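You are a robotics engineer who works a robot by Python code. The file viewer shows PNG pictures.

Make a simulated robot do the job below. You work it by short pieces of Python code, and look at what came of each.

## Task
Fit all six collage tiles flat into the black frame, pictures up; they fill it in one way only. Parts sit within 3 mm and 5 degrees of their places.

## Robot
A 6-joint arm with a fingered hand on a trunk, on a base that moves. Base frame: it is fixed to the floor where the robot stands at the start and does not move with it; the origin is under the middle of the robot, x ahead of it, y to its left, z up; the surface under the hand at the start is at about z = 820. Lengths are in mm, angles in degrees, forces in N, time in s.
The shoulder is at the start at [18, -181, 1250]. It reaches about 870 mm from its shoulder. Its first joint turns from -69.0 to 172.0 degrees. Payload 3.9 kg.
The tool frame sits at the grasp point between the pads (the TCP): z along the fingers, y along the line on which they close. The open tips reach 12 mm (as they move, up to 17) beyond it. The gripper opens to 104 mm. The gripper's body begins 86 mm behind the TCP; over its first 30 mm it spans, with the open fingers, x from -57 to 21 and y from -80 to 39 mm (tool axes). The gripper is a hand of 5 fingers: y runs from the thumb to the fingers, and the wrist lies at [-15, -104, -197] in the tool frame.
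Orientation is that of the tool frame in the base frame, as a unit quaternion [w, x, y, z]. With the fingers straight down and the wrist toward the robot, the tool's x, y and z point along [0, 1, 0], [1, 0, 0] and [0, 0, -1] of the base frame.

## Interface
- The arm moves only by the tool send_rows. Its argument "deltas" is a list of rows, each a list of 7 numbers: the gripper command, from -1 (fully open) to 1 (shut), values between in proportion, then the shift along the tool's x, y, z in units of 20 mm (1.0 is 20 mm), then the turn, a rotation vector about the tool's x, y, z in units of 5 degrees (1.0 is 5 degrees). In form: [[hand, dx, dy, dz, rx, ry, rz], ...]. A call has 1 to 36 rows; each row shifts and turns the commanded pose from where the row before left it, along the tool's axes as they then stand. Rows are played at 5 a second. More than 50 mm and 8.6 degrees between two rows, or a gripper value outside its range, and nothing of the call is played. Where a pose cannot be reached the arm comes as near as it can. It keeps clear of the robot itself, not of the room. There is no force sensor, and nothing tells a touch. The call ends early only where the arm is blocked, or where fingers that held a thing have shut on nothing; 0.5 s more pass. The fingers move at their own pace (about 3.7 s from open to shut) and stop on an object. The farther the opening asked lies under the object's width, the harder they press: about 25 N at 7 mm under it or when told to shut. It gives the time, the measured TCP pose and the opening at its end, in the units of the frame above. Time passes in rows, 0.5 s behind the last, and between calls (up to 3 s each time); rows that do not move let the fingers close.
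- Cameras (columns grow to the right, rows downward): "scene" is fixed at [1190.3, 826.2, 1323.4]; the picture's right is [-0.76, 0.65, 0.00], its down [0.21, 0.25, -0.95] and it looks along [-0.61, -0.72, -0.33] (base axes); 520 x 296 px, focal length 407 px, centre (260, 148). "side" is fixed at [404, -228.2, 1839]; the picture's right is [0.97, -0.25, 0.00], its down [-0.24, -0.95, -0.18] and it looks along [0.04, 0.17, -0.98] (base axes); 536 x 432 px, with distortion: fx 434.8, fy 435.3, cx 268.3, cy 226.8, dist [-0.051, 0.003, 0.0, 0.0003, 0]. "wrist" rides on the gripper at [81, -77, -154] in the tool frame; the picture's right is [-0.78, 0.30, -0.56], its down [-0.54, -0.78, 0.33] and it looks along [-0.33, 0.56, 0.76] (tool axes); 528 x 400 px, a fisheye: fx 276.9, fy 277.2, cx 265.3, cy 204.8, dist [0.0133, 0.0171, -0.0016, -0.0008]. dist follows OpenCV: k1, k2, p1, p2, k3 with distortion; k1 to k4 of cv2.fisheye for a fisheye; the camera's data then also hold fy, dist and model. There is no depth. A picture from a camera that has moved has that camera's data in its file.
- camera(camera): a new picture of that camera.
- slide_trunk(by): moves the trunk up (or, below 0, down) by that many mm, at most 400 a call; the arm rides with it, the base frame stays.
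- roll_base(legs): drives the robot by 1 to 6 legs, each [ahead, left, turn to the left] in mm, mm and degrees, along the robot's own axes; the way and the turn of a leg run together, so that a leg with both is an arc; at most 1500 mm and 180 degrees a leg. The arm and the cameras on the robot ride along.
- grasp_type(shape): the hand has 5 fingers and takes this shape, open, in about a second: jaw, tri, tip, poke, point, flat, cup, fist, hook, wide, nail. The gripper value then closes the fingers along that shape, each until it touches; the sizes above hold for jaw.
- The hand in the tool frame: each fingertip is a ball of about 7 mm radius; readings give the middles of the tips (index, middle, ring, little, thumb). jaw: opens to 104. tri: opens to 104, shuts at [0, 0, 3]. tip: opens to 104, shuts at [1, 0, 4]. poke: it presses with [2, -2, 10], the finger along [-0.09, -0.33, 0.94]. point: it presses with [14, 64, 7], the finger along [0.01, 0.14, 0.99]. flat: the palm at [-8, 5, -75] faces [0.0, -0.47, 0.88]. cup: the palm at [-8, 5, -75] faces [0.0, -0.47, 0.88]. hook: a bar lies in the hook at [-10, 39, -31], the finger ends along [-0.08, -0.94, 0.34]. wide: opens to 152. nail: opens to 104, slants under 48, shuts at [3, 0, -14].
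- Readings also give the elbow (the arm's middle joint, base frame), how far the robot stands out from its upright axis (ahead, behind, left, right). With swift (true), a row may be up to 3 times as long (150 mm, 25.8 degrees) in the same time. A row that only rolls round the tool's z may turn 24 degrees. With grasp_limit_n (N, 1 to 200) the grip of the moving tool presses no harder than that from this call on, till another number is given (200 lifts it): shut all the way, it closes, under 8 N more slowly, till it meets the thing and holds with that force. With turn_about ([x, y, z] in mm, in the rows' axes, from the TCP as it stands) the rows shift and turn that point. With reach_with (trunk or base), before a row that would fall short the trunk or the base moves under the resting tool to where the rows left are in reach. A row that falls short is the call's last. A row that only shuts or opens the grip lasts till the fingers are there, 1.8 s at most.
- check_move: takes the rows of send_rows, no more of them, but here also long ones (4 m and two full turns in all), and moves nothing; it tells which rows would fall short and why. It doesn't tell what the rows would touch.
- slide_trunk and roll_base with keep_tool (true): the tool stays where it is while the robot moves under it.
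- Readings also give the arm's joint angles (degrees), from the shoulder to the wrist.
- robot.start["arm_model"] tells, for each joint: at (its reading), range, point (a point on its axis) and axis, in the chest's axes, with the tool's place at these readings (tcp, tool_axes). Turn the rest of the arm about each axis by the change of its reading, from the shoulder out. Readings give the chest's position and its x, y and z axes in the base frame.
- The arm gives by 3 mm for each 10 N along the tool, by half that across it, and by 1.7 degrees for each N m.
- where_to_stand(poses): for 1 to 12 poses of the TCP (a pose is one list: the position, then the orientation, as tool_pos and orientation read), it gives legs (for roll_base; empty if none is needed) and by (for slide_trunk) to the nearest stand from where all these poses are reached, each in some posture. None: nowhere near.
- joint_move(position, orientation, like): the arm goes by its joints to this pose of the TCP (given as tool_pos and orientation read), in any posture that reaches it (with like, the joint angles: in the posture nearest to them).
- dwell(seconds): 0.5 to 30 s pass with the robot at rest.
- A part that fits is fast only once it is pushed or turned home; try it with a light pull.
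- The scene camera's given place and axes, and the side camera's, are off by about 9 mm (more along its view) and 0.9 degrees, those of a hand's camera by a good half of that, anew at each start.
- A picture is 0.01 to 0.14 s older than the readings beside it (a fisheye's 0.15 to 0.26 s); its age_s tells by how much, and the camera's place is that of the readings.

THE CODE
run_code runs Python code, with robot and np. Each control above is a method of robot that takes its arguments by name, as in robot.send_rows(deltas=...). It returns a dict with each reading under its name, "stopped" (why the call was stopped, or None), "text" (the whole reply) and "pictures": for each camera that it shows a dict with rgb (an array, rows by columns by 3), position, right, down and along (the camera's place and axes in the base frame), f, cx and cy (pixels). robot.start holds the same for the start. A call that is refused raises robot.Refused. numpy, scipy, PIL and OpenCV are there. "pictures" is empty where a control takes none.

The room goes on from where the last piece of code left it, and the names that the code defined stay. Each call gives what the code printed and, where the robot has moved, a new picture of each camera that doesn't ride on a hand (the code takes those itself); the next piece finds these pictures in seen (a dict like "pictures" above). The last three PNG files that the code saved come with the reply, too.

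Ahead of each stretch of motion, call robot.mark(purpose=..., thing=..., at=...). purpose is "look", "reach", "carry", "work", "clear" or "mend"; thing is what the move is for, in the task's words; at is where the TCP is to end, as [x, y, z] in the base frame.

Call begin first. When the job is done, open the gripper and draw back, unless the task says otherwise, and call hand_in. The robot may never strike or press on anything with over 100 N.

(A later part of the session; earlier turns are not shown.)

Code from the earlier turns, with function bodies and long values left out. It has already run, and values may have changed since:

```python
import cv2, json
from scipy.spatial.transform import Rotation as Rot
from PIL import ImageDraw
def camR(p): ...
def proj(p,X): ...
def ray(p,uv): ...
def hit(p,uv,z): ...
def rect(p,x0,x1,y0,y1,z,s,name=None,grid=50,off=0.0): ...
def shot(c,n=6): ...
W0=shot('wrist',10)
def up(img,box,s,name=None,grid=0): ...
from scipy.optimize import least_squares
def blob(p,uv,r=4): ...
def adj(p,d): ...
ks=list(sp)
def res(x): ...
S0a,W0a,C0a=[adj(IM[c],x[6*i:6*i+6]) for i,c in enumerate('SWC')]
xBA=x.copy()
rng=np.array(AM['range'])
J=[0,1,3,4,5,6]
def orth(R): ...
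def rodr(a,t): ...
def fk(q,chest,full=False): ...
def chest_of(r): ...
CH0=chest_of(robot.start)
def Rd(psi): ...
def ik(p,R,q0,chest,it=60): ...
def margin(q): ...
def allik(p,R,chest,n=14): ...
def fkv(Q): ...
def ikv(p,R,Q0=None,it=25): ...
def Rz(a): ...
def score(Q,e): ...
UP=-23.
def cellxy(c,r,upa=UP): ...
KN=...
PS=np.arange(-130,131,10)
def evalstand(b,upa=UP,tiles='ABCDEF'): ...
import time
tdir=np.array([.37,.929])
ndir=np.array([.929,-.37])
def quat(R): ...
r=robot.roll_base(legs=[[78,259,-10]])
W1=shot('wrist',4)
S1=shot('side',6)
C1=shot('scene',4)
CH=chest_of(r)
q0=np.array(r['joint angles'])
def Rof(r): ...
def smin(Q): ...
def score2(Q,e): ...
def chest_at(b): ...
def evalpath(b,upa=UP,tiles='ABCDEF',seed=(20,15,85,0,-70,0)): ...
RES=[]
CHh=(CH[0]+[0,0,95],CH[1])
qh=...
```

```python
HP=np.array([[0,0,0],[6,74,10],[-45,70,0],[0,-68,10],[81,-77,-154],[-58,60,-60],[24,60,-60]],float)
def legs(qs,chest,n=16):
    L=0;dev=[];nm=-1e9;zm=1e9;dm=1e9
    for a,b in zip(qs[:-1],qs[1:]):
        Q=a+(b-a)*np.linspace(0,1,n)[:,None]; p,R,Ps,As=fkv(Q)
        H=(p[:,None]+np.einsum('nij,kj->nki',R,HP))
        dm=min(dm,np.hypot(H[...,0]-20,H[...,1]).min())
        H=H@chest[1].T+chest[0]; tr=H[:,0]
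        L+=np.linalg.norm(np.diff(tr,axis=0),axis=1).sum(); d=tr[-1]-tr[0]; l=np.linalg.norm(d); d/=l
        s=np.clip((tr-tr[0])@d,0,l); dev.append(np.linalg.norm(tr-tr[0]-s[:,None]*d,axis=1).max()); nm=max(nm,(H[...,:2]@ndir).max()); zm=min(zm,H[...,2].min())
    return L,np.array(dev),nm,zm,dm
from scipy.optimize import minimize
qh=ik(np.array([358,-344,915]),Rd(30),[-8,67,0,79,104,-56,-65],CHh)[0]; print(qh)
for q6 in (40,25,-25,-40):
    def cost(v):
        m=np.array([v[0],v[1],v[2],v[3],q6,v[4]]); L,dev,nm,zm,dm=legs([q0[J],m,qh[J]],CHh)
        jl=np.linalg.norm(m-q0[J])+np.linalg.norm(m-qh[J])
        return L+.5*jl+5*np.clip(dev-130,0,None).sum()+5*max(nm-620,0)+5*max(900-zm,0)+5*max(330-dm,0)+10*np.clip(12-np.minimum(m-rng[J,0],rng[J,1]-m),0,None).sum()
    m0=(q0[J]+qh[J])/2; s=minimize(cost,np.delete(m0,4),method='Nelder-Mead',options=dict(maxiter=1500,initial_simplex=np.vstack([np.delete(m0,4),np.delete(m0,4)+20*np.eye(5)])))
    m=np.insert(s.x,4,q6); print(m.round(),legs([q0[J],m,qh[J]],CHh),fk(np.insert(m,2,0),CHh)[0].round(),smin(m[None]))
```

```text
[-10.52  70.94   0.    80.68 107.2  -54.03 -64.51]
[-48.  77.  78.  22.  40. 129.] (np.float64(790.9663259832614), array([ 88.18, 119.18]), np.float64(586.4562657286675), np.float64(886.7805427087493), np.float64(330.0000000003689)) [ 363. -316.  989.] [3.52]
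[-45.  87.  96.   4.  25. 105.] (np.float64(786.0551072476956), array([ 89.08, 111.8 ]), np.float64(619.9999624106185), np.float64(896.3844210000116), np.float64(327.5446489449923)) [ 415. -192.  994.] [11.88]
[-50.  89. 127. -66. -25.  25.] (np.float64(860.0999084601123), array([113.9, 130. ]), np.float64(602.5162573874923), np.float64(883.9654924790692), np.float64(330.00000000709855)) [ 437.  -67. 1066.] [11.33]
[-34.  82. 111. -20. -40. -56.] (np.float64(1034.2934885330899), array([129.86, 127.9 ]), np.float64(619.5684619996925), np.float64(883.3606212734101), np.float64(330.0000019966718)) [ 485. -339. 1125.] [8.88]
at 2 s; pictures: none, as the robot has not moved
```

```python
q=q0.copy()
for dz in (0,30,60,95):
    q,e=ik(fk(q0,CH)[0],fk(q0,CH)[1],q,(CH[0]+[0,0,dz],CH[1])); print(dz,q[J].round(),round(e,2),smin(q[J][None]))
q1=q
for ps0 in (20,30):
  for z in (915,950):
    qh=ik(np.array([358,-344,z]),Rd(ps0),[-8,67,0,79,104,-56,-65],CHh)[0]; print(ps0,z,qh[J].round(),legs([q1[J],qh[J]],CHh))
for p in ([380,-150,980],[380,-220,980],[360,-250,960],[380,-100,1000]):
  for ps0 in (-20,0,20):
    qh,e=ik(np.array(p),Rd(ps0),[-25,45,0,110,15,-50,45],CHh); print(p,ps0,qh[J].round(),round(e,1),smin(qh[J][None]).round(),legs([q1[J],qh[J]],CHh))
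```

```text
0 [  27.   53.  132. -126.  104. -147.] 0.0 [43.82]
30 [  20.   54.  132. -129.   98. -147.] 0.02 [44.07]
60 [  14.   54.  132. -132.   93. -147.] 0.02 [45.62]
95 [   8.   53.  131. -137.   88. -149.] 0.03 [48.97]
20 915 [-20.  77.  86. 110. -40. -54.] (np.float64(1121.415252122487), array([306.9]), np.float64(673.4890589830369), np.float64(904.999468000917), np.float64(307.7513861180321))
20 950 [-39. 100.  84. 154. -29. -77.] (np.float64(1109.1532589856313), array([278.86]), np.float64(658.6850725903525), np.float64(935.9203735697586), np.float64(284.4647212156748))
30 915 [-11.  71.  81. 107. -54. -65.] (np.float64(1181.8580843809061), array([340.89]), np.float64(698.682489159718), np.float64(905.0014589909729), np.float64(324.3837374516838))
30 950 [-18.  82.  84. 120. -48. -66.] (np.float64(1142.6658534831024), array([321.2]), np.float64(685.9716547105731), np.float64(940.002224432406), np.float64(310.7463445866653))
[380, -150, 980] -20 [-29.  58. 135.  18. -64.  54.] 0.0 [16.] (np.float64(883.8268557179495), array([272.94]), np.float64(559.3999909022672), np.float64(970.0020154060819), np.float64(297.62849689690444))
[380, -150, 980] 0 [-41.  84. 133.  30. -33.  50.] 61.9 [9.] (np.float64(719.5490894364552), array([225.11]), np.float64(515.7288497949932), np.float64(960.0063167821072), np.float64(275.31963464166654))
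[380, -150, 980] 20 [-28.  77. 131.  70. -38.  -2.] 80.7 [12.] (np.float64(937.6575629885222), array([287.78]), np.float64(550.5312324641267), np.float64(967.2845387458251), np.float64(258.69643934731636))
[380, -220, 980] -20 [-41.  86. 128.  28. -38.  68.] 83.1 [13.] (np.float64(710.2528927126093), array([205.3]), np.float64(546.8046182678258), np.float64(945.2877681870532), np.float64(293.5899656921137))
[380, -220, 980] 0 [-26.  77. 128.  70. -38.  10.] 143.1 [14.] (np.float64(930.4375502830461), array([281.05]), np.float64(565.3721952502606), np.float64(967.0237521153274), np.float64(267.6574755274988))
[380, -220, 980] 20 [-32.  91. 119.  83. -23.  -8.] 66.8 [6.] (np.float64(899.8472141994828), array([250.82]), np.float64(581.5767041569679), np.float64(961.1794088868767), np.float64(265.785865447544))
[360, -250, 960] -20 [-46.  87. 122.  27. -30.  68.] 101.3 [13.] (np.float64(672.39682259049), array([176.93]), np.float64(535.7545917574487), np.float64(914.1052933800265), np.float64(295.50824341965586))
[360, -250, 960] 0 [-36.  87. 121.  70. -22.  13.] 126.5 [2.] (np.float64(848.3641651723187), array([231.4]), np.float64(564.2893362425204), np.float64(942.4321626557139), np.float64(269.3712604177555))
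[360, -250, 960] 20 [-39.  95. 114.  90. -15. -15.] 65.2 [9.] (np.float64(900.1378878889607), array([226.5]), np.float64(582.3764761019745), np.float64(932.8720664042921), np.float64(264.0992896247905))
[380, -100, 1000] -20 [-16.  28. 142.  11. -87.  30.] 0.0 [32.] (np.float64(1049.3473884909185), array([343.25]), np.float64(557.4480148673307), np.float64(990.0003325454026), np.float64(295.10568911307047))
[380, -100, 1000] 0 [-33.  70. 140.  24. -54.  47.] 1.1 [0.] (np.float64(822.573624571194), array([272.33]), np.float64(532.1707305119088), np.float64(989.4837690828026), np.float64(277.2075271163466))
[380, -100, 1000] 20 [-29.  75. 139.  56. -43.  13.] 64.8 [5.] (np.float64(900.3976301698005), array([296.79]), np.float64(520.159154629482), np.float64(987.159793537908), np.float64(254.7029616892017))
at 2 s; pictures: none, as the robot has not moved
```

```python
robot.mark(purpose='reach',thing='green L tile with the brass knob',at=[357,-345,915])
r=robot.slide_trunk(by=95,keep_tool=True); print(r['text'])
r=robot.grasp_type(shape='tri'); print(r['text']); LAST=r
CH=chest_of(r); q1=np.array(r['joint angles'])
qh=ik(np.array([357,-345,915]),Rd(30),[-8,67,0,79,104,-56,-65],CH)[0]; print(qh,legs([q1[J],qh[J]],CH))
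for q6 in (55,40,25,-25,-40,-55):
    def cost(v):
        m=np.array([v[0],v[1],v[2],v[3],q6,v[4]]); L,dev,nm,zm,dm=legs([q1[J],m,qh[J]],CH)
        jl=np.linalg.norm(m-q1[J])+np.linalg.norm(m-qh[J])
        return L+1*jl+5*np.clip(dev-160,0,None).sum()+5*max(nm-630,0)+5*max(900-zm,0)+5*max(310-dm,0)+10*np.clip(12-np.minimum(m-rng[J,0],rng[J,1]-m),0,None).sum()+20*max(0,30-smin(m[None])[0])
    m0=(q1[J]+qh[J])/2; s=minimize(cost,np.delete(m0,4),method='Nelder-Mead',options=dict(maxiter=1500,initial_simplex=np.vstack([np.delete(m0,4),np.delete(m0,4)+20*np.eye(5)])))
    m=np.insert(s.x,4,q6); print(round(s.fun),m.round(),legs([q1[J],m,qh[J]],CH),fk(np.insert(m,2,0),CH)[0].round(),smin(m[None]))
```

```text
clock: 4.2
tool_pos: [434.2, -51.7, 1064.4]
orientation: [-0.001, 0.766, 0.643, 0.001]
gripper_width: 104.2
shape: jaw
fingertips: [[6.4, 57.9, 3.6], [-10.9, 58.7, 4.5], [-28.0, 59.2, 0.3], [-43.2, 57.4, -18.6], [0.1, -58.5, 1.8]]
joint angles: [7.7, 50.3, 0.0, 129.7, -137.9, 88.9, -150.6]
elbow: [90.9, -189.1, 1139.7]
trunk travel left (down, up): [-449.0, 8.0]
robot x, y, heading: [102.7, 253.2, -10.0]
stands out: [460.0, 305.0, 289.0, 520.0]
chest position: [69.1, 252.2, 1344.4]
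chest axes: [[0.9847, -0.1743, -0.0007], [0.1743, 0.9847, 0.0033], [0.0001, -0.0034, 1.0]]
clock: 5.1
tool_pos: [435.1, -50.9, 1065.2]
orientation: [-0.001, 0.766, 0.643, 0.0]
gripper_width: 102.3
shape: tri
fingertips: [[9.0, 57.9, 1.9], [-8.7, 58.7, 4.1], [-24.6, -7.1, -50.3], [-36.9, -9.0, -56.2], [0.1, -58.5, 1.8]]
joint angles: [7.8, 50.3, 0.0, 129.8, -137.8, 89.0, -150.5]
elbow: [90.9, -189.1, 1139.7]
trunk travel left (down, up): [-449.0, 8.0]
robot x, y, heading: [102.7, 253.2, -10.0]
stands out: [459.0, 305.0, 289.0, 520.0]
chest position: [69.1, 252.3, 1344.3]
chest axes: [[0.9847, -0.1743, -0.0006], [0.1743, 0.9847, 0.0032], [0.0, -0.0033, 1.0]]
[ -8.52  68.5    0.    78.73 104.22 -57.04 -64.36] (np.float64(1193.5163627473064), array([348.36]), np.float64(699.8984385207937), np.float64(905.000092867205), np.float64(332.00872081213663))
1288 [-35.  65.  91. -22.  55. -10.] (np.float64(868.4120452791276), array([104.67, 154.88]), np.float64(630.0000000199763), np.float64(890.845166162513), np.float64(310.00000008367823)) [ 394. -152.  994.] [30.]
1278 [-32.  63.  94. -38.  40. -28.] (np.float64(860.8213706024151), array([ 90.83, 160.  ]), np.float64(629.9999999992077), np.float64(887.1523753711489), np.float64(321.07754840501576)) [ 424. -158.  981.] [37.6]
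1280 [-36.  66. 102. -49.  25. -49.] (np.float64(860.0777278946259), array([ 91.82, 159.99]), np.float64(619.2307759600816), np.float64(883.3733196534695), np.float64(319.05604872468115)) [ 434. -140.  992.] [30.]
1490 [ -22.   57.   98.  -18.  -25. -102.] (np.float64(998.6902002138982), array([160.  , 114.62]), np.float64(629.9999757015576), np.float64(864.2252591988915), np.float64(343.9520112839893)) [ 472. -368. 1063.] [30.]
1503 [-44.  70. 116. -87. -40.  -1.] (np.float64(922.7710877556958), array([ 93.87, 160.  ]), np.float64(591.636810062556), np.float64(867.9711949239577), np.float64(349.8198055282586)) [ 432. -173. 1134.] [30.]
1573 [ -35.   61.  119.  -64.  -55. -160.] (np.float64(985.7421299800974), array([143.44, 134.82]), np.float64(556.260635592914), np.float64(856.214542425015), np.float64(318.91043895812317)) [ 449. -204. 1178.] [30.]
at 5 s; pictures: scene, side
```

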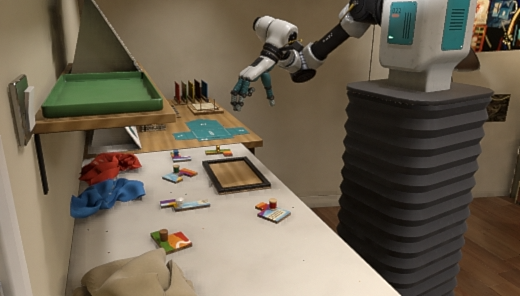

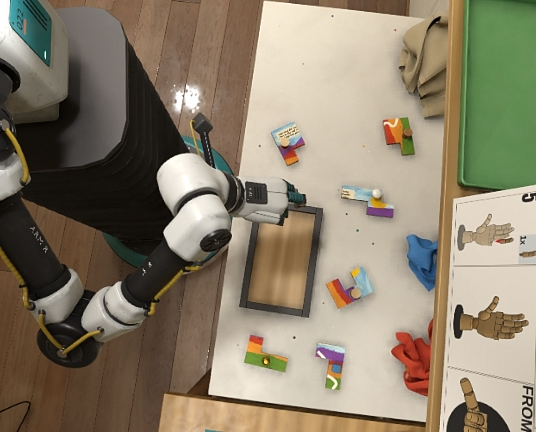

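```python
W2=shot('wrist',4); W2['state']=LAST
m=np.array([-32,63,0,94,-38,40,-28.]); p,R=fk(m,CH)
try:
    r=robot.joint_move(position=p.tolist(),orientation=quat(R),like=m.tolist()); print(r['text']); LAST=r
    qv=np.array(r['joint angles']); L=legs([qv[J],qh[J]],chest_of(r)); print(L)
    if L[1][0]<190 and L[2]<660:
        r=robot.joint_move(position=[357,-345,915],orientation=quat(Rd(30)),like=qh.tolist()); print(r['text']); LAST=r
except robot.Refused as e: print('refused',e)
W3=shot('wrist',4); W3['state']=LAST
up(W3['rgb'],(0,0,528,400),3,'c.png',20)
```

```text
clock: 9.2
tool_pos: [426.0, -161.3, 981.3]
orientation: [0.597, -0.207, 0.764, -0.13]
gripper_width: 102.3
shape: tri
fingertips: [[9.0, 57.9, 1.9], [-8.7, 58.7, 4.1], [-24.6, -6.6, -55.3], [-36.3, -8.8, -61.1], [-0.5, -59.5, 2.1]]
joint angles: [-32.9, 63.8, 0.0, 95.2, -37.3, 38.8, -28.1]
elbow: [-27.5, -212.0, 1205.9]
trunk travel left (down, up): [-449.0, 8.0]
robot x, y, heading: [102.7, 253.2, -10.0]
stands out: [421.0, 305.0, 289.0, 562.0]
chest position: [68.4, 252.2, 1344.6]
chest axes: [[0.9847, -0.1743, 0.0], [0.1743, 0.9847, 0.0039], [-0.0007, -0.0039, 1.0]]
(np.float64(543.2590000815647), array([158.91]), np.float64(628.7196235187414), np.float64(887.2228706354247), np.float64(433.175786186067))
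clock: 14.4
tool_pos: [356.2, -345.5, 914.5]
orientation: [0.0, 0.499, 0.867, 0.002]
gripper_width: 102.3
shape: tri
fingertips: [[9.0, 57.9, 1.9], [-8.7, 58.7, 4.1], [-24.6, -6.6, -55.3], [-36.3, -8.8, -61.1], [-0.5, -59.5, 2.1]]
joint angles: [-10.1, 69.5, 0.0, 80.2, 105.1, -55.6, -63.8]
elbow: [34.6, -234.5, 1229.6]
trunk travel left (down, up): [-449.0, 8.0]
robot x, y, heading: [102.7, 253.2, -10.0]
stands out: [427.0, 305.0, 289.0, 678.0]
chest position: [69.0, 250.3, 1346.0]
chest axes: [[0.9847, -0.1743, -0.0002], [0.1743, 0.9847, 0.0045], [-0.0005, -0.0044, 1.0]]
at 14 s; pictures: scene, side, c.png
```

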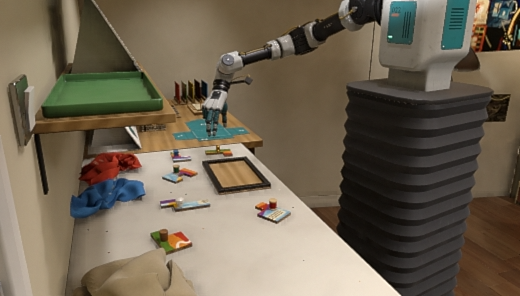

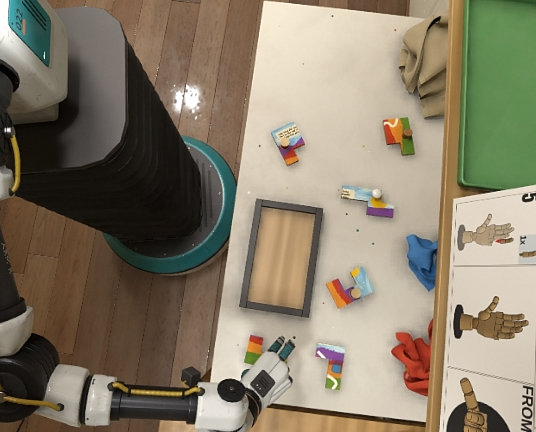

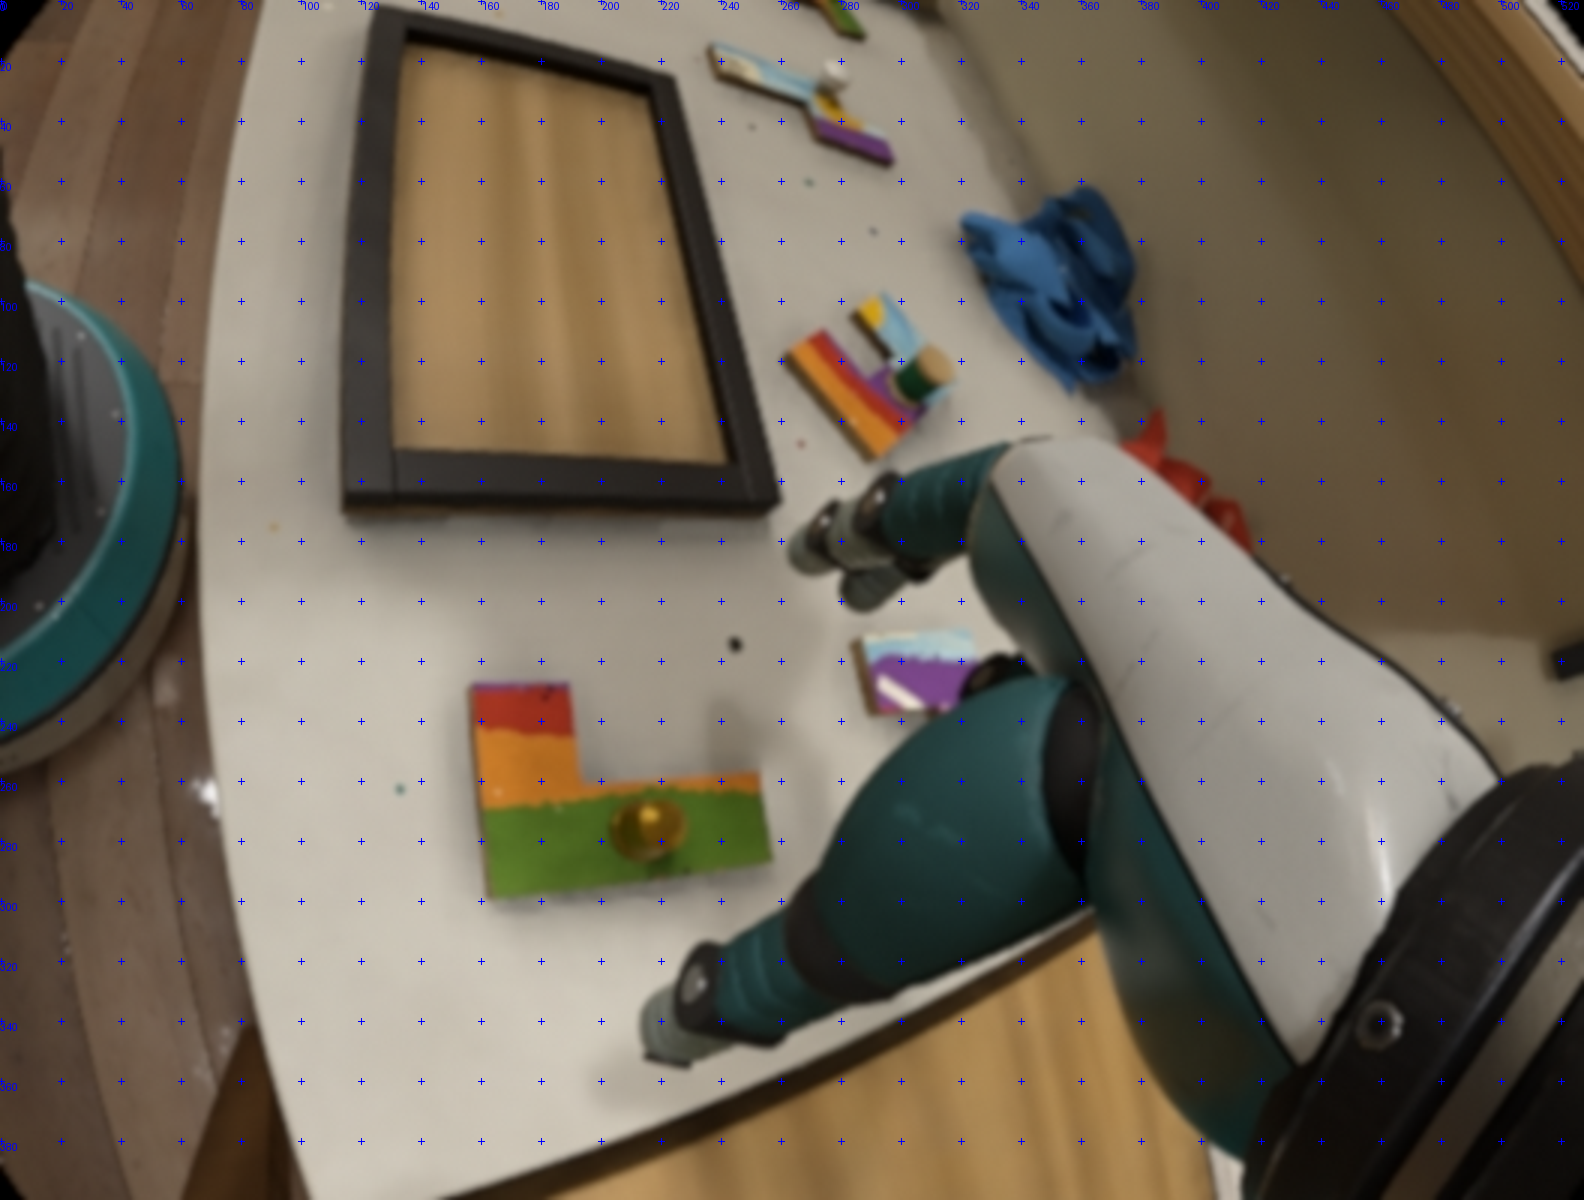

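```python
S3=shot('side',8); C3=shot('scene',6)
from scipy.special import ndtr
from scipy.ndimage import map_coordinates
# blur and tone of an edge
row=W3['rgb'][120:150,106:121].mean((0,2)); print(row); row=W3['rgb'][135:140,106:121].mean((0,2)); print(row)
for g in (1,1.5,2.2):
    f=lambda a:(a[0]**g+(a[1]**g-a[0]**g)*ndtr((np.arange(15)-a[2])/a[3]))**(1/g)-row
    s=least_squares(f,[170,50,7,1]); print(g,s.x,s.cost)
print(S3['rgb'][260,238:262].mean(1))
# nominal mount of the hand camera
Rt=Rof(robot.start); MR=camR(W0)@Rt; print(MR,Rt.T@(W0['position']-robot.start['tool_pos']))
for W in (W1,W2,W3):
    Rt=Rof(W['state']); print((camR(W)@Rt).round(4).ravel().tolist(),Rt.T@(W['position']-W['state']['tool_pos']))
up(W3['rgb'],(140,205,280,310),9,'a.png',10)
```

```text
[133.72 132.48 131.3  130.36 129.8  125.82 109.7   81.76  60.61  58.96  61.04  60.82  60.59  60.64  60.67]
[132.35 131.07 129.65 129.07 128.72 125.75 109.48  81.22  60.28  57.93  60.1   60.4   60.58  61.02  60.8 ]
1 [130.04  59.82   6.49   0.89] 13.41907837753741
1.5 [130.07  59.83   6.4    0.89] 12.590102045359425
2.2 [130.11  59.85   6.26   0.87] 11.554591889675358
[187.67 182.83 182.33 178.08 171.46 169.21 167.58 172.42 119.5   88.75  94.08  94.04  93.67  93.08  86.75  85.46 135.08 137.71 143.17 148.21 154.08 157.62
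 161.92 164.5 ]
[[-0.78  0.3  -0.56]
 [-0.54 -0.78  0.33]
 [-0.33  0.56  0.76]] [  80.2  -75.6 -153.4]
[-0.7771, 0.2931, -0.5569, -0.5319, -0.7789, 0.3323, -0.3364, 0.5545, 0.7612] [  82.21  -75.71 -156.  ]
[-0.7778, 0.2941, -0.5554, -0.5327, -0.7775, 0.3342, -0.3336, 0.5558, 0.7614] [  80.98  -75.47 -154.48]
[-0.7769, 0.2957, -0.556, -0.5335, -0.778, 0.3317, -0.3345, 0.5543, 0.7622] [  81.52  -74.76 -154.8 ]
at 14 s; pictures: a.png
```

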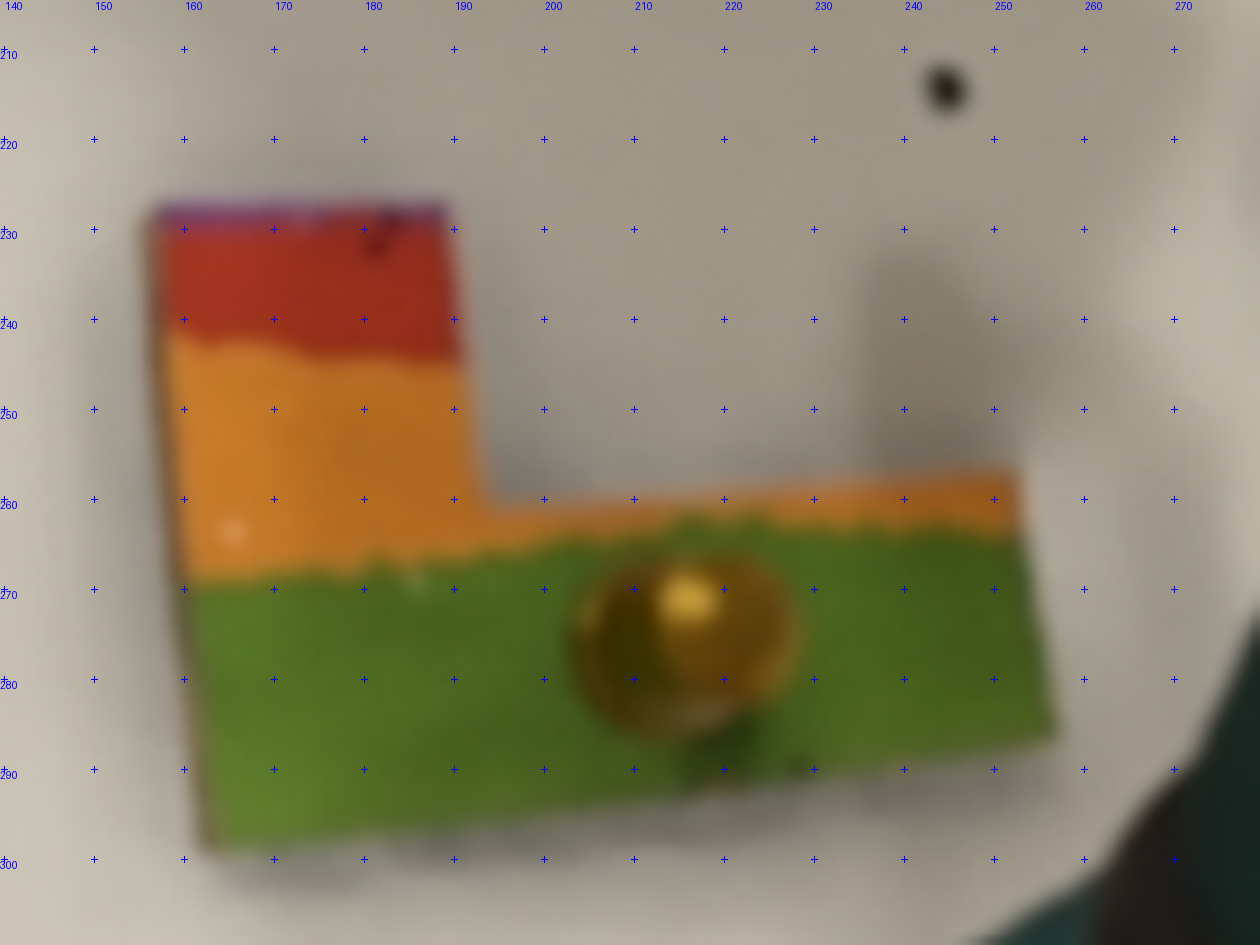

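```python
src=r'''
POLY={'A':[(0,0),(0,3),(1,3),(1,2),(2,2),(2,0)],'B':[(1,2),(1,3),(0,3),(0,4),(3,4),(3,2)],'C':[(2,0),(2,1),(4,1),(4,2),(6,2),(6,1),(5,1),(5,0)],
'D':[(5,0),(5,1),(6,1),(6,2),(5,2),(5,3),(7,3),(7,0)],'E':[(2,1),(2,2),(3,2),(3,4),(4,4),(4,1)],'F':[(4,2),(4,4),(7,4),(7,3),(5,3),(5,2)]}
KC={k:KN[k][2] for k in KN}
_PC={}
def tpoly(k,G):
    if k not in _PC:
        a=np.array(POLY[k],float)-np.array(KC[k])-.5; a[:,1]*=-1
        d=np.roll(a,-1,0)-a; d/=np.linalg.norm(d,axis=1,keepdims=True); n=np.stack([d[:,1],-d[:,0]],1); _PC[k]=(a,n+np.roll(n,1,0))
    a,n=_PC[k]; return a*G['cell'][0]-n*G['ins'][0]
def rpoly(w,h): return np.array([(-w,h),(-w,-h),(w,-h),(w,h)])/2
def rv(d): return Rot.from_rotvec(np.radians(d)).as_matrix()
def opose(o,G):
    v=G[o]
    if o[:2]=='fr': return Rz(v[2]),np.array([v[0],v[1],G['zt'][0]])
    if o[1]=='t': return Rz(v[2]),np.array([v[0],v[1],G['zt'][0]])
    if o[1]=='p':   # placed: offset from its nominal place, frame axes
        R,t=opose(FR[0],G); c=KC[o[0]]; return R@Rz(v[2]),t+R@np.array([(c[0]-3)*G['cell'][0]+v[0],(1.5-c[1])*G['cell'][0]+v[1],G['fd'][3]])
    if o[1]=='h': return rv([v[3],v[4],0])@Rz(v[5]),v[:3]
def loops(o,G):
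    if o[:2]=='fr':
        w,h,rim,zf,zr=G['fd']; return [(rpoly(w+2*rim,h+2*rim),0,zr),(rpoly(w,h)[::-1],zf,zr)]
    return [(tpoly(o[0],G),0,G['th'][0])]
def verts(o,G):
    R,t=opose(o,G); return np.concatenate([np.c_[P,np.full(len(P),z)] for P,z0,z1 in loops(o,G) for z in (z0,z1)])@R.T+t
def vcam(v,G):
    V=VIEWS[v]; p=V['p']
    if V['cam']!='W': return adj(p,G['c'+V['cam']])
    q=dict(p); R=camR(p); d=G['cW']; q['position']=p['position']+R.T@d[:3]; q['right'],q['down'],q['along']=rv(d[3:])@R
    return adj(q,G['n'+v])
def knob_pts(o,G,pad=0):
    R,t=opose(o,G); r,h=KNOB[o[0]]; a=np.linspace(0,2*np.pi,20,endpoint=False)
    return np.concatenate([np.c_[(r+pad)*np.cos(a),(r+pad)*np.sin(a),np.full(20,z)] for z in (0,h+pad)])@R.T+t
def inpoly(P,X):
    x,y=X[...,0,None],X[...,1,None]; a=P; b=np.roll(P,-1,0)
    return (((a[:,1]>y)!=(b[:,1]>y))&(x<(b[:,0]-a[:,0])*(y-a[:,1])/(b[:,1]-a[:,1]+1e-12)+a[:,0])).sum(-1)%2==1
def hidden(X,cam,objs,G):
    d=cam['position']-X; d/=np.linalg.norm(d,axis=1,keepdims=True); Y=X[:,None]+d[:,None]*np.arange(.8,110,1.)[None,:,None]; h=np.zeros(len(X),bool)
    for o in objs:
        R,t=opose(o,G); L=(Y-t)@R; ls=loops(o,G); m=(L[...,2]>0)&(L[...,2]<ls[0][2]-.05)
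        if not m.any(): continue
        ins=np.zeros(m.shape,bool); ii=inpoly(ls[0][0],L[m][:,:2])
        if len(ls)>1: ii&=~inpoly(ls[1][0],L[m][:,:2])
        ins[m]=ii; h|=ins.any(1)
    return h
def measure(v,G,rg=3.,only=None,step=4):
    V=VIEWS[v]; cam=vcam(v,G); img=V['p']['rgb']; Hh,Ww=img.shape[:2]; sig={'W':.9,'S':.5,'C':.55}[V['cam']]; ext={'W':2.8,'S':1.8,'C':1.8}[V['cam']]
    mask=np.zeros((Hh,Ww),np.uint8)
    for P in V.get('mask',[]): cv2.fillPoly(mask,[np.array(P,np.int32)],1)
    for o in V['objs']:
        if o[:2]!='fr': cv2.fillConvexPoly(mask,cv2.convexHull(np.clip(proj(cam,knob_pts(o,G,1)),-2000,2000).round().astype(np.int32)),1)
    mask=cv2.dilate(mask,np.ones((5,5) if V['cam']=='W' else (3,3),np.uint8))
    for o in V['objs']:
        if only and o not in only: continue
        VV=verts(o,G); R,t=opose(o,G); b=0; obs=[]
        for li,(P,z0,z1) in enumerate(loops(o,G)):
            n=len(P)
            for i in range(n):
                j=(i+1)%n; b0,b1,t0,t1=b+i,b+j,b+n+i,b+n+j; e=VV[t1]-VV[t0]; N=np.cross(e,R[:,2]); N/=np.linalg.norm(N)
                Lp=np.linalg.norm(proj(cam,VV[t1])-proj(cam,VV[t0])); mg=ext+.5
                if Lp<2*mg+1: continue
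                ts=np.linspace(mg/Lp,1-mg/Lp,max(2,int(Lp/step))); T=VV[t0]+ts[:,None]*e; B=VV[b0]+ts[:,None]*e
                ut,ub=proj(cam,T),proj(cam,B); tg=proj(cam,T+e*1e-3)-ut; nn=np.stack([tg[:,1],-tg[:,0]],1); nn/=np.linalg.norm(nn,axis=1,keepdims=True)
                nn*=np.sign(((proj(cam,T+N*.1)-ut)*nn).sum(1))[:,None]
                ed=e/np.linalg.norm(e)
                ht=hidden(T+N*.05,cam,V['objs'],G)|hidden(T-N*2+R[:,2]*.05,cam,V['objs'],G); hb=hidden(B+N*.1,cam,V['objs'],G)|hidden(B+N*2.5,cam,V['objs'],G)
                for k in range(len(ts)):
                    w=(ub[k]-ut[k])@nn[k]; jobs=[]
                    if o[:2]=='fr':
                        if w<=0 and not ht[k]: jobs=[(ut[k],0,t0,t1)]
                        elif w>0 and not hb[k] and (li==1 or V['cam']=='C' and w>3): jobs=[(ub[k],0,b0,b1)]
                        if w>4.5 and V['cam']=='W' and not ht[k]: jobs.append((ut[k],-1,t0,t1))
                    elif ht[k]: continue
                    elif w<.15: jobs=[(ut[k],0,t0,t1)]
                    elif w>ext+1.5: jobs=[(ut[k],0,t0,t1)]+([] if hb[k] else [(ub[k],0,b0,b1)])
                    elif not hb[k]: jobs=[(ut[k],w,t0,t1)]
                    for u,w,i0,i1 in jobs:
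                        if not(6<u[0]<Ww-7 and 6<u[1]<Hh-7) or mask[int(u[1]+.5),int(u[0]+.5)]: continue
                        low=w<0; w=max(w,0); c=0.
                        for rr in (rg,.7):
                            s=np.arange(c-ext-rr*.6,c+w+ext+rr*.6+.01,.5); uv=u+s[:,None]*nn[k]; tt=np.array([-nn[k][1],nn[k][0]])
                            uv=(uv[None]+np.array([-1,0,1.])[:,None,None]*tt).astype(np.float32); y=cv2.remap(img,uv[...,0],uv[...,1],cv2.INTER_CUBIC).mean(0)
                            cs=c+np.linspace(-rr,rr,29); F0=ndtr((s[None]-cs[:,None])/sig)
                            if w>0:
                                F1=ndtr((s[None]-w-cs[:,None])/sig); A=np.stack([1-F0,F1,F0-F1],-1); A=np.concatenate([A,np.tile([[[0,0,.5]]],(29,1,1))],1)
                                y=np.vstack([y,.5*np.array(V.get('side',(78,55,32)))])
                            else: A=np.stack([1-F0,F0],-1)
                            At=A.transpose(0,2,1); co=np.linalg.solve(At@A+1e-6*np.eye(A.shape[2]),At@y); er=((A@co-y)**2).sum((1,2)); m=er.argmin(); c=cs[m]
                        con=np.linalg.norm(co[m][0]-co[m][1]) if w==0 else max(np.linalg.norm(co[m][0]-co[m][1]),np.linalg.norm(co[m][2]-co[m][1])*min(1,w/2)); rms=np.sqrt(er[m]/len(s))
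                        if m in (0,28) or con<(14 if low else 25) or rms>.16*con: continue
                        sd=np.hypot(.25 if w==0 else .35,2.5*rms/con)
                        obs.append([i0,i1,ts[k],*(u+c*nn[k]),*nn[k],sd])
            b+=2*n
        V.setdefault('obs',{})[o]=np.array(obs).reshape(-1,8)
def eres(v,o,G,cam=None,VV=None):
    O=VIEWS[v]['obs'][o]; VV=verts(o,G) if VV is None else VV; X=VV[O[:,0].astype(int)]*(1-O[:,2:3])+VV[O[:,1].astype(int)]*O[:,2:3]
    return ((proj(cam or vcam(v,G),X)-O[:,3:5])*O[:,5:7]).sum(1)
def specks(v,G,tol=3):
    V=VIEWS[v]; cam=vcam(v,G); V['sp']={}; Hh,Ww=V['p']['rgb'].shape[:2]; mask=np.zeros((Hh,Ww),np.uint8)
    for P in V.get('mask',[]): cv2.fillPoly(mask,[np.array(P,np.int32)],1)
    for k in G:
        if k[:2]!='s_': continue
        X=np.array([*G[k],G['zt'][0]]); u=proj(cam,X)
        if not(8<u[0]<Ww-8 and 8<u[1]<Hh-8) or mask[int(u[1]),int(u[0])] or hidden(X+np.array([[0,0,.1],[5,0,.1],[-5,0,.1],[0,5,.1],[0,-5,.1]]),cam,V['objs'],G).any(): continue
        dist=np.linalg.norm(X-cam['position']); b,m=blob(V['p'],u,3 if dist>330 else 4 if dist>250 else 5 if dist>200 else 6)
        if b is not None and m>18 and np.linalg.norm(b-u)<tol: V['sp'][k]=b
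def solve(G,names,views,verbose=True,cov=False):
    sz=[len(G[n]) for n in names]; ix=np.cumsum([0]+sz)
    def f(x):
        H=dict(G)
        for i,n in enumerate(names): H[n]=x[ix[i]:ix[i+1]]
        r=[]; VVs={}
        for v in views:
            V=VIEWS[v]; cam=vcam(v,H)
            for o,O in V.get('obs',{}).items():
                if len(O):
                    if o not in VVs: VVs[o]=verts(o,H)
                    e=eres(v,o,H,cam,VVs[o])/O[:,7]; r.append(np.sign(e)*np.sqrt(2.25*np.log1p(e*e/2.25))*.6*V.get('w',1))
            if V.get('sp'):
                e=((proj(cam,[[*H[k],H['zt'][0]] for k in V['sp']])-np.array(list(V['sp'].values())))/.25).ravel(); r.append(np.sign(e)*np.sqrt(9*np.log1p(e*e/9)))
        for n in names:
            if n in PRI: r.append((H[n]-PRI[n][0])/PRI[n][1])
            else: r.append((H[n]-G[n])/30)
        return np.concatenate(r)
    s=least_squares(f,np.concatenate([G[n] for n in names]),method='lm',max_nfev=25*ix[-1],ftol=1e-5)
    sd=np.sqrt(np.diag(np.linalg.inv(s.jac.T@s.jac)))
    for i,n in enumerate(names): G[n]=s.x[ix[i]:ix[i+1]].copy(); SD[n]=sd[ix[i]:ix[i+1]]
    if verbose: print('cost',round(s.cost,1),len(s.fun))
def show(v,G,box,s,name,extra=[],lines=True):
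    V=VIEWS[v]; cam=vcam(v,G); im=up(255*(np.clip(V['p']['rgb'],0,255)/255)**.75,box,s); d=ImageDraw.Draw(im); tf=lambda u:(np.asarray(u)+.5-box[:2])*s-.5
    for o in V['objs']+extra:
        VV=verts(o,G); b=0
        for P,z0,z1 in loops(o,G):
            n=len(P)
            for i in range(n):
                X=VV[b+n+i]+np.linspace(0,1,12)[:,None]*(VV[b+n+(i+1)%n]-VV[b+n+i])
                if lines: d.line([tuple(u) for u in tf(proj(cam,X))],fill=(255,0,255) if o in extra else (0,255,255))
            b+=2*n
        if o in V.get('obs',{}) and len(V['obs'][o]):
            for u,e in zip(tf(V['obs'][o][:,3:5]),eres(v,o,G)): d.ellipse([u[0]-1.5,u[1]-1.5,u[0]+1.5,u[1]+1.5],fill=(0,255,0) if abs(e)<.5 else (255,0,0))
    for k,u in V.get('sp',{}).items():
        u=tf(u); d.ellipse([u[0]-6,u[1]-6,u[0]+6,u[1]+6],outline=(255,0,255))
    im.save(name); return im
def addview(v,p,cam,objs,mask=[],**kw):
    p['rgb']=np.asarray(p['rgb'],np.float32); VIEWS[v]=dict(p=p,cam=cam,objs=list(objs),mask=mask,**kw)
    if cam=='W': G['n'+v]=np.zeros(6); PRI['n'+v]=(np.zeros(6),np.array([.6,.6,.6,.12,.12,.12]))
def pr(*ns):
    for n in ns: print(n,G[n],'+-',SD.get(n))
'''
exec(src)
FR=['fr']; VIEWS={}; SD={}
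KNOB={'A':(12,26),'B':(11,24),'C':(11.5,29),'D':(12,26),'E':(14,22),'F':(10,24)}
G={'cell':np.array([32.]),'ins':np.array([.6]),'th':np.array([8.]),'zt':np.array([823.]),'fd':np.array([226,130,14.5,6,15.]),'cS':xBA[:6].copy(),'cC':xBA[12:18].copy(),'cW':np.zeros(6),'fr':np.array([448.5,-130,-112.7])}
PRI={'cS':(np.zeros(6),np.array([7,7,9,.7,.7,.7])),'cC':(np.zeros(6),np.array([8,8,7,.7,.7,.7])),'cW':(np.zeros(6),np.array([3,3,4.5,.4,.4,.4])),'zt':(np.array([820.]),np.array([5.]))}
for k in KN: G[k+'t']=np.array([*KN[k][0],KN[k][1]-90.])
for i,k in enumerate(ks): G['s_'+k]=xBA[19+2*i:21+2*i].copy()
for k,u in {'d3':(294.4,337.3)}.items(): G['s_'+k]=hit(S0a,blob(S3,u,3)[0],823.4)[0,:2]
G['s_g2']=np.array([302.8,-297.6]); G['s_y2']=np.array([306,-210.5]); G['s_r2']=np.array([621.5,-5.5])
HM_OPEN=[[(260,182),(275,163),(290,155),(335,143),(370,142),(528,250),(528,400),(410,400),(365,305),(290,336),(262,352),(215,358),(210,335),(230,310),(258,300),(280,262),(305,240),(322,225),(300,216),(278,206),(262,192)]]
ALL=['fr']+[k+'t' for k in 'ABCDEF']
addview('W0',W0,'W',ALL,HM_OPEN); addview('W1',W1,'W',ALL,HM_OPEN); addview('W2',W2,'W',ALL,HM_OPEN); addview('W3',W3,'W',ALL,HM_OPEN)
addview('S1',S1,'S',ALL,[[(200,170),(310,180),(310,228),(200,228)]],side=(90,65,40),w=.7); addview('S3',S3,'S',ALL,[[(255,345),(280,330),(302,332),(300,420),(235,420)]],side=(90,65,40),w=.7); addview('C1',C1,'C',ALL,side=(70,50,32),w=.6)
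for v in VIEWS: specks(v,G,5); print(v,list(VIEWS[v]['sp']))
NV=[n for n in G if n[0]=='n']; SPK=[n for n in G if n[:2]=='s_']
solve(G,['cS','cC','cW','zt']+NV+SPK,list(VIEWS))
for v in VIEWS: specks(v,G,1.5); print(v,list(VIEWS[v]['sp']))
solve(G,['cS','cC','cW','zt']+NV+SPK,list(VIEWS)); pr('cS','cC','cW','zt',*NV)
show('W3',G,(80,0,400,320),4,'a.png'); show('S3',G,(220,100,440,410),4,'b.png')
```

```text
W0 ['s_dk', 's_gr', 's_bg', 's_ye', 's_or', 's_wh', 's_rd', 's_d3', 's_g2', 's_y2']
W1 ['s_dk', 's_gr', 's_bg', 's_ye', 's_or', 's_wh', 's_d2', 's_g2']
W2 ['s_dk', 's_gr', 's_bg', 's_ye', 's_or', 's_wh']
W3 ['s_dk', 's_gr', 's_bg', 's_rd', 's_d3', 's_r2']
S1 ['s_dk', 's_gr', 's_bg', 's_ye', 's_rd', 's_d2', 's_d3', 's_g2', 's_r2']
S3 ['s_dk', 's_gr', 's_bg', 's_ye', 's_or', 's_wh', 's_rd', 's_d2', 's_g2', 's_y2', 's_r2']
C1 ['s_dk', 's_gr', 's_bg', 's_ye', 's_wh', 's_rd', 's_d2', 's_d3', 's_g2', 's_y2', 's_r2']
cost 116.2 189
W0 ['s_dk', 's_gr', 's_bg', 's_ye', 's_or', 's_wh', 's_rd', 's_d3', 's_g2', 's_y2']
W1 ['s_dk', 's_gr', 's_bg', 's_ye', 's_or', 's_wh', 's_d2', 's_g2']
W2 ['s_dk', 's_gr', 's_bg', 's_ye', 's_or', 's_wh', 's_d2', 's_g2']
W3 ['s_dk', 's_gr', 's_bg', 's_rd', 's_d3', 's_g2', 's_y2']
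S1 ['s_dk', 's_gr', 's_bg', 's_ye', 's_rd', 's_d2', 's_d3', 's_g2']
S3 ['s_dk', 's_gr', 's_bg', 's_ye', 's_or', 's_wh', 's_rd', 's_d2', 's_g2', 's_y2']
C1 ['s_gr', 's_bg', 's_ye', 's_rd', 's_d2', 's_d3', 's_y2']
cost 33.4 183
cS [-2.14 -3.06 -0.26 -0.1   0.47  0.1 ] +- [4.8  4.45 4.07 0.25 0.28 0.19]
cC [ 2.68  6.75 -2.6  -0.35  0.6  -1.22] +- [4.67 4.71 3.74 0.13 0.15 0.2 ]
cW [ 3.73  1.7   5.97  0.28 -0.17  0.38] +- [2.05 1.98 2.69 0.14 0.13 0.17]
zt [822.58] +- [2.81]
nW0 [-0.42 -0.32  0.58 -0.03 -0.03 -0.06] +- [0.5  0.52 0.48 0.09 0.08 0.07]
nW1 [ 0.54  0.9  -0.11  0.1   0.07  0.13] +- [0.51 0.52 0.48 0.09 0.08 0.07]
nW2 [-0.43 -0.82 -0.53 -0.09  0.03 -0.  ] +- [0.51 0.52 0.47 0.09 0.08 0.07]
nW3 [ 0.32  0.22  0.04  0.02 -0.04 -0.06] +- [0.57 0.58 0.52 0.1  0.09 0.07]
at 14 s; pictures: a.png, b.png
```

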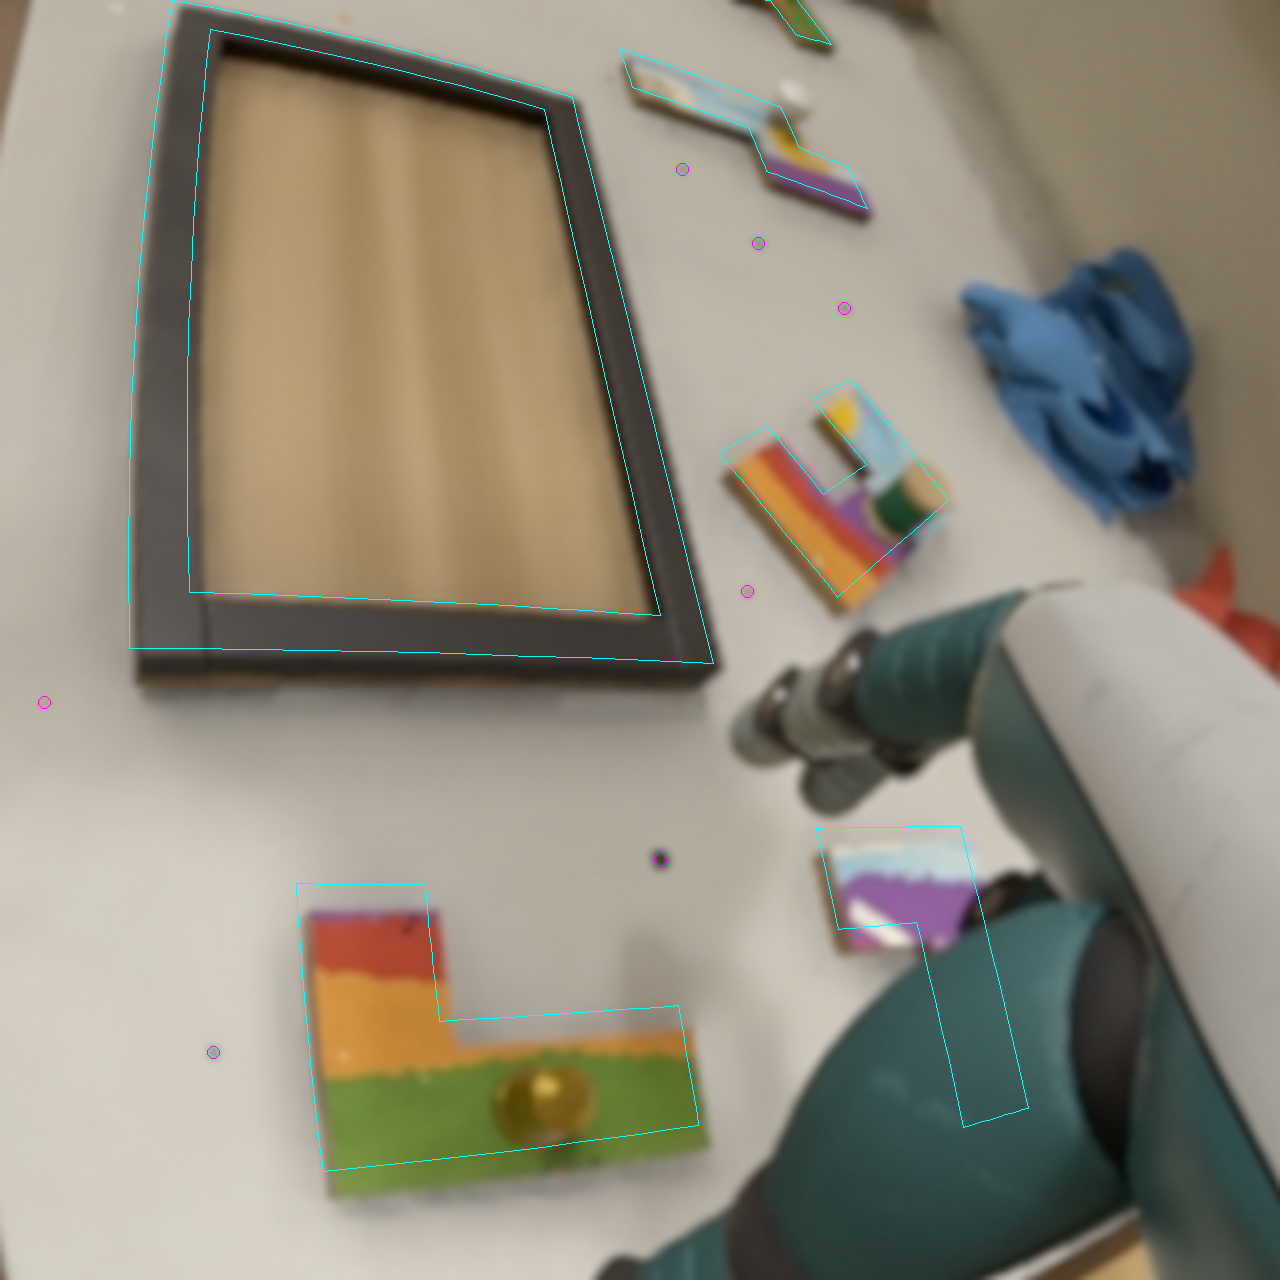

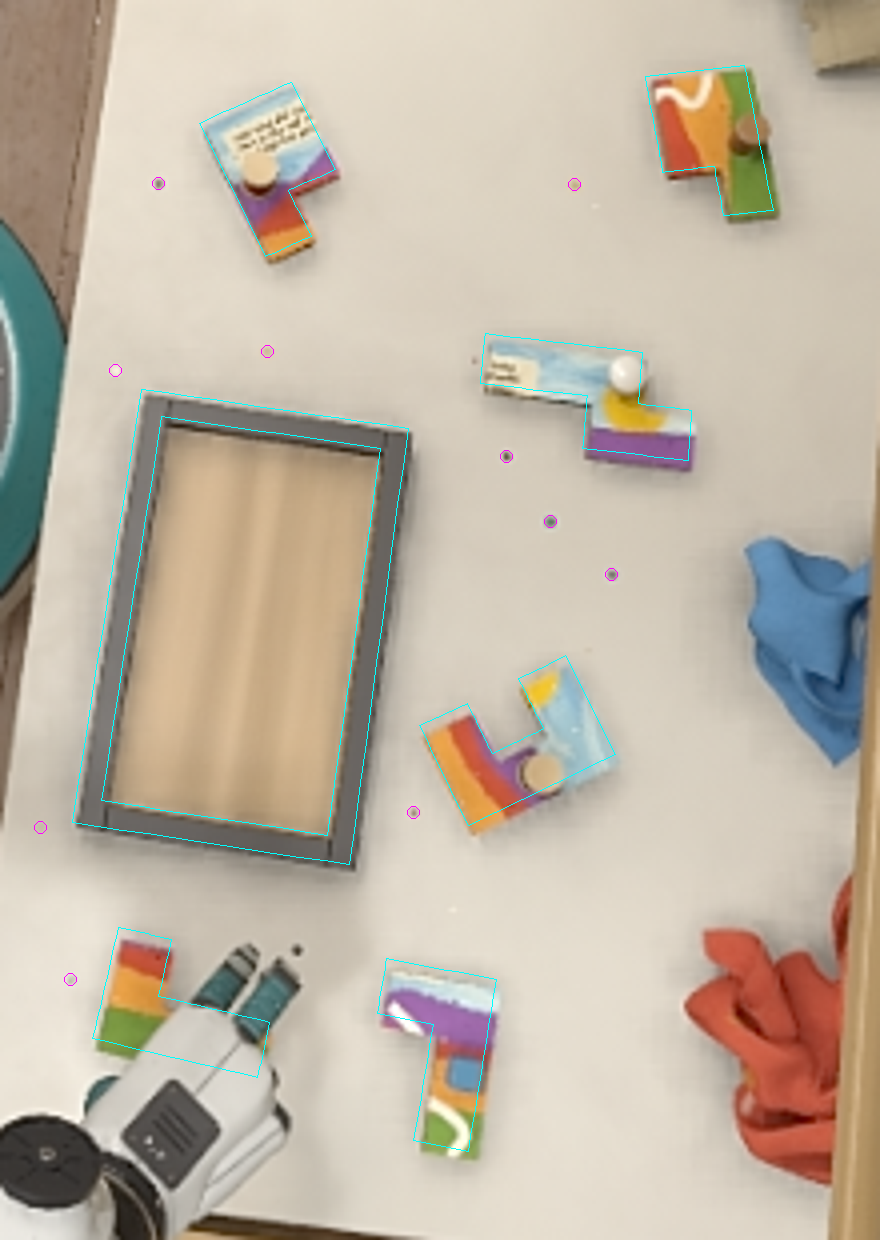

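```python
for o in ALL: G[o]=G[o]+np.array([.5,-5,0])*(0.7 if o=='fr' else 1)
G['Ft'][1]-=1; G['Et'][1]-=1.5
G['fd']=np.array([225,129,15,6,15.])
t0=time.time()
for it,rg in enumerate((3,2,1.2,1)):
    for v in VIEWS: measure(v,G,rg if VIEWS[v]['cam']=='W' else rg*.6)
    solve(G,ALL+['cell','ins','th','fd']+(['cS','cC','cW','zt']+NV+SPK if it>1 else []),list(VIEWS))
    pr('cell','ins','th','fd'); print(time.time()-t0)
pr('cS','cC','cW','zt',*NV,*ALL)
show('W3',G,(80,0,400,320),4,'a.png'); show('W1',G,(20,40,360,400),4,'b.png'); show('C1',G,(140,135,300,260),8,'c.png')
```

```text
cost 191.6 2102
cell [31.89] +- [0.07]
ins [0.54] +- [0.07]
th [8.13] +- [0.13]
fd [223.62 127.92  15.54   7.22  15.74] +- [0.13 0.1  0.08 0.15 0.1 ]
2.0598740577697754
cost 162.4 2119
cell [31.88] +- [0.07]
ins [0.54] +- [0.07]
th [8.21] +- [0.13]
fd [223.66 127.96  15.46   7.19  15.82] +- [0.13 0.1  0.08 0.14 0.09]
3.909078359603882
cost 152.3 2191
cell [31.9] +- [0.12]
ins [0.54] +- [0.07]
th [8.25] +- [0.17]
fd [223.83 128.05  15.51   7.18  15.74] +- [0.69 0.42 0.09 0.24 0.22]
7.128369569778442
cost 151.5 2161
cell [31.91] +- [0.13]
ins [0.56] +- [0.07]
th [8.25] +- [0.17]
fd [223.84 128.06  15.5    7.19  15.75] +- [0.69 0.42 0.1  0.24 0.22]
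10.027635097503662
cS [-5.79 -1.3   0.29 -0.24  0.35  0.11] +- [3.39 3.31 3.71 0.18 0.19 0.18]
cC [ 1.53  5.88 -1.49 -0.24  0.66 -1.18] +- [4.22 4.14 3.43 0.1  0.11 0.19]
cW [ 3.28  3.21  4.87  0.23 -0.26  0.44] +- [1.95 1.85 2.52 0.12 0.1  0.15]
zt [822.78] +- [2.74]
nW0 [-0.69 -0.18  0.85 -0.04 -0.06 -0.09] +- [0.44 0.47 0.41 0.07 0.07 0.06]
nW1 [ 1.05  1.6  -0.35 -0.04  0.12  0.15] +- [0.45 0.48 0.4  0.07 0.07 0.06]
nW2 [-0.76 -1.51 -0.71 -0.05 -0.02  0.02] +- [0.45 0.47 0.4  0.07 0.07 0.06]
nW3 [ 0.43  0.07  0.18  0.09  0.04 -0.07] +- [0.56 0.57 0.48 0.08 0.08 0.07]
fr [ 448.6  -134.11 -112.69] +- [1.52 1.44 0.18]
At [523.01 127.41  11.26] +- [1.81 1.74 0.27]
Bt [817.16  80.42  83.08] +- [1.74 1.58 0.41]
Ct [701.12 -45.99 -21.69] +- [1.43 1.31 0.28]
Dt [ 588.18 -256.11  -78.17] +- [1.3  1.23 0.31]
Et [ 503.67 -403.89  -22.99] +- [1.48 1.47 0.49]
Ft [ 355.88 -351.68  -26.98] +- [1.69 1.62 0.22]
at 14 s; pictures: a.png, b.png, c.png
```

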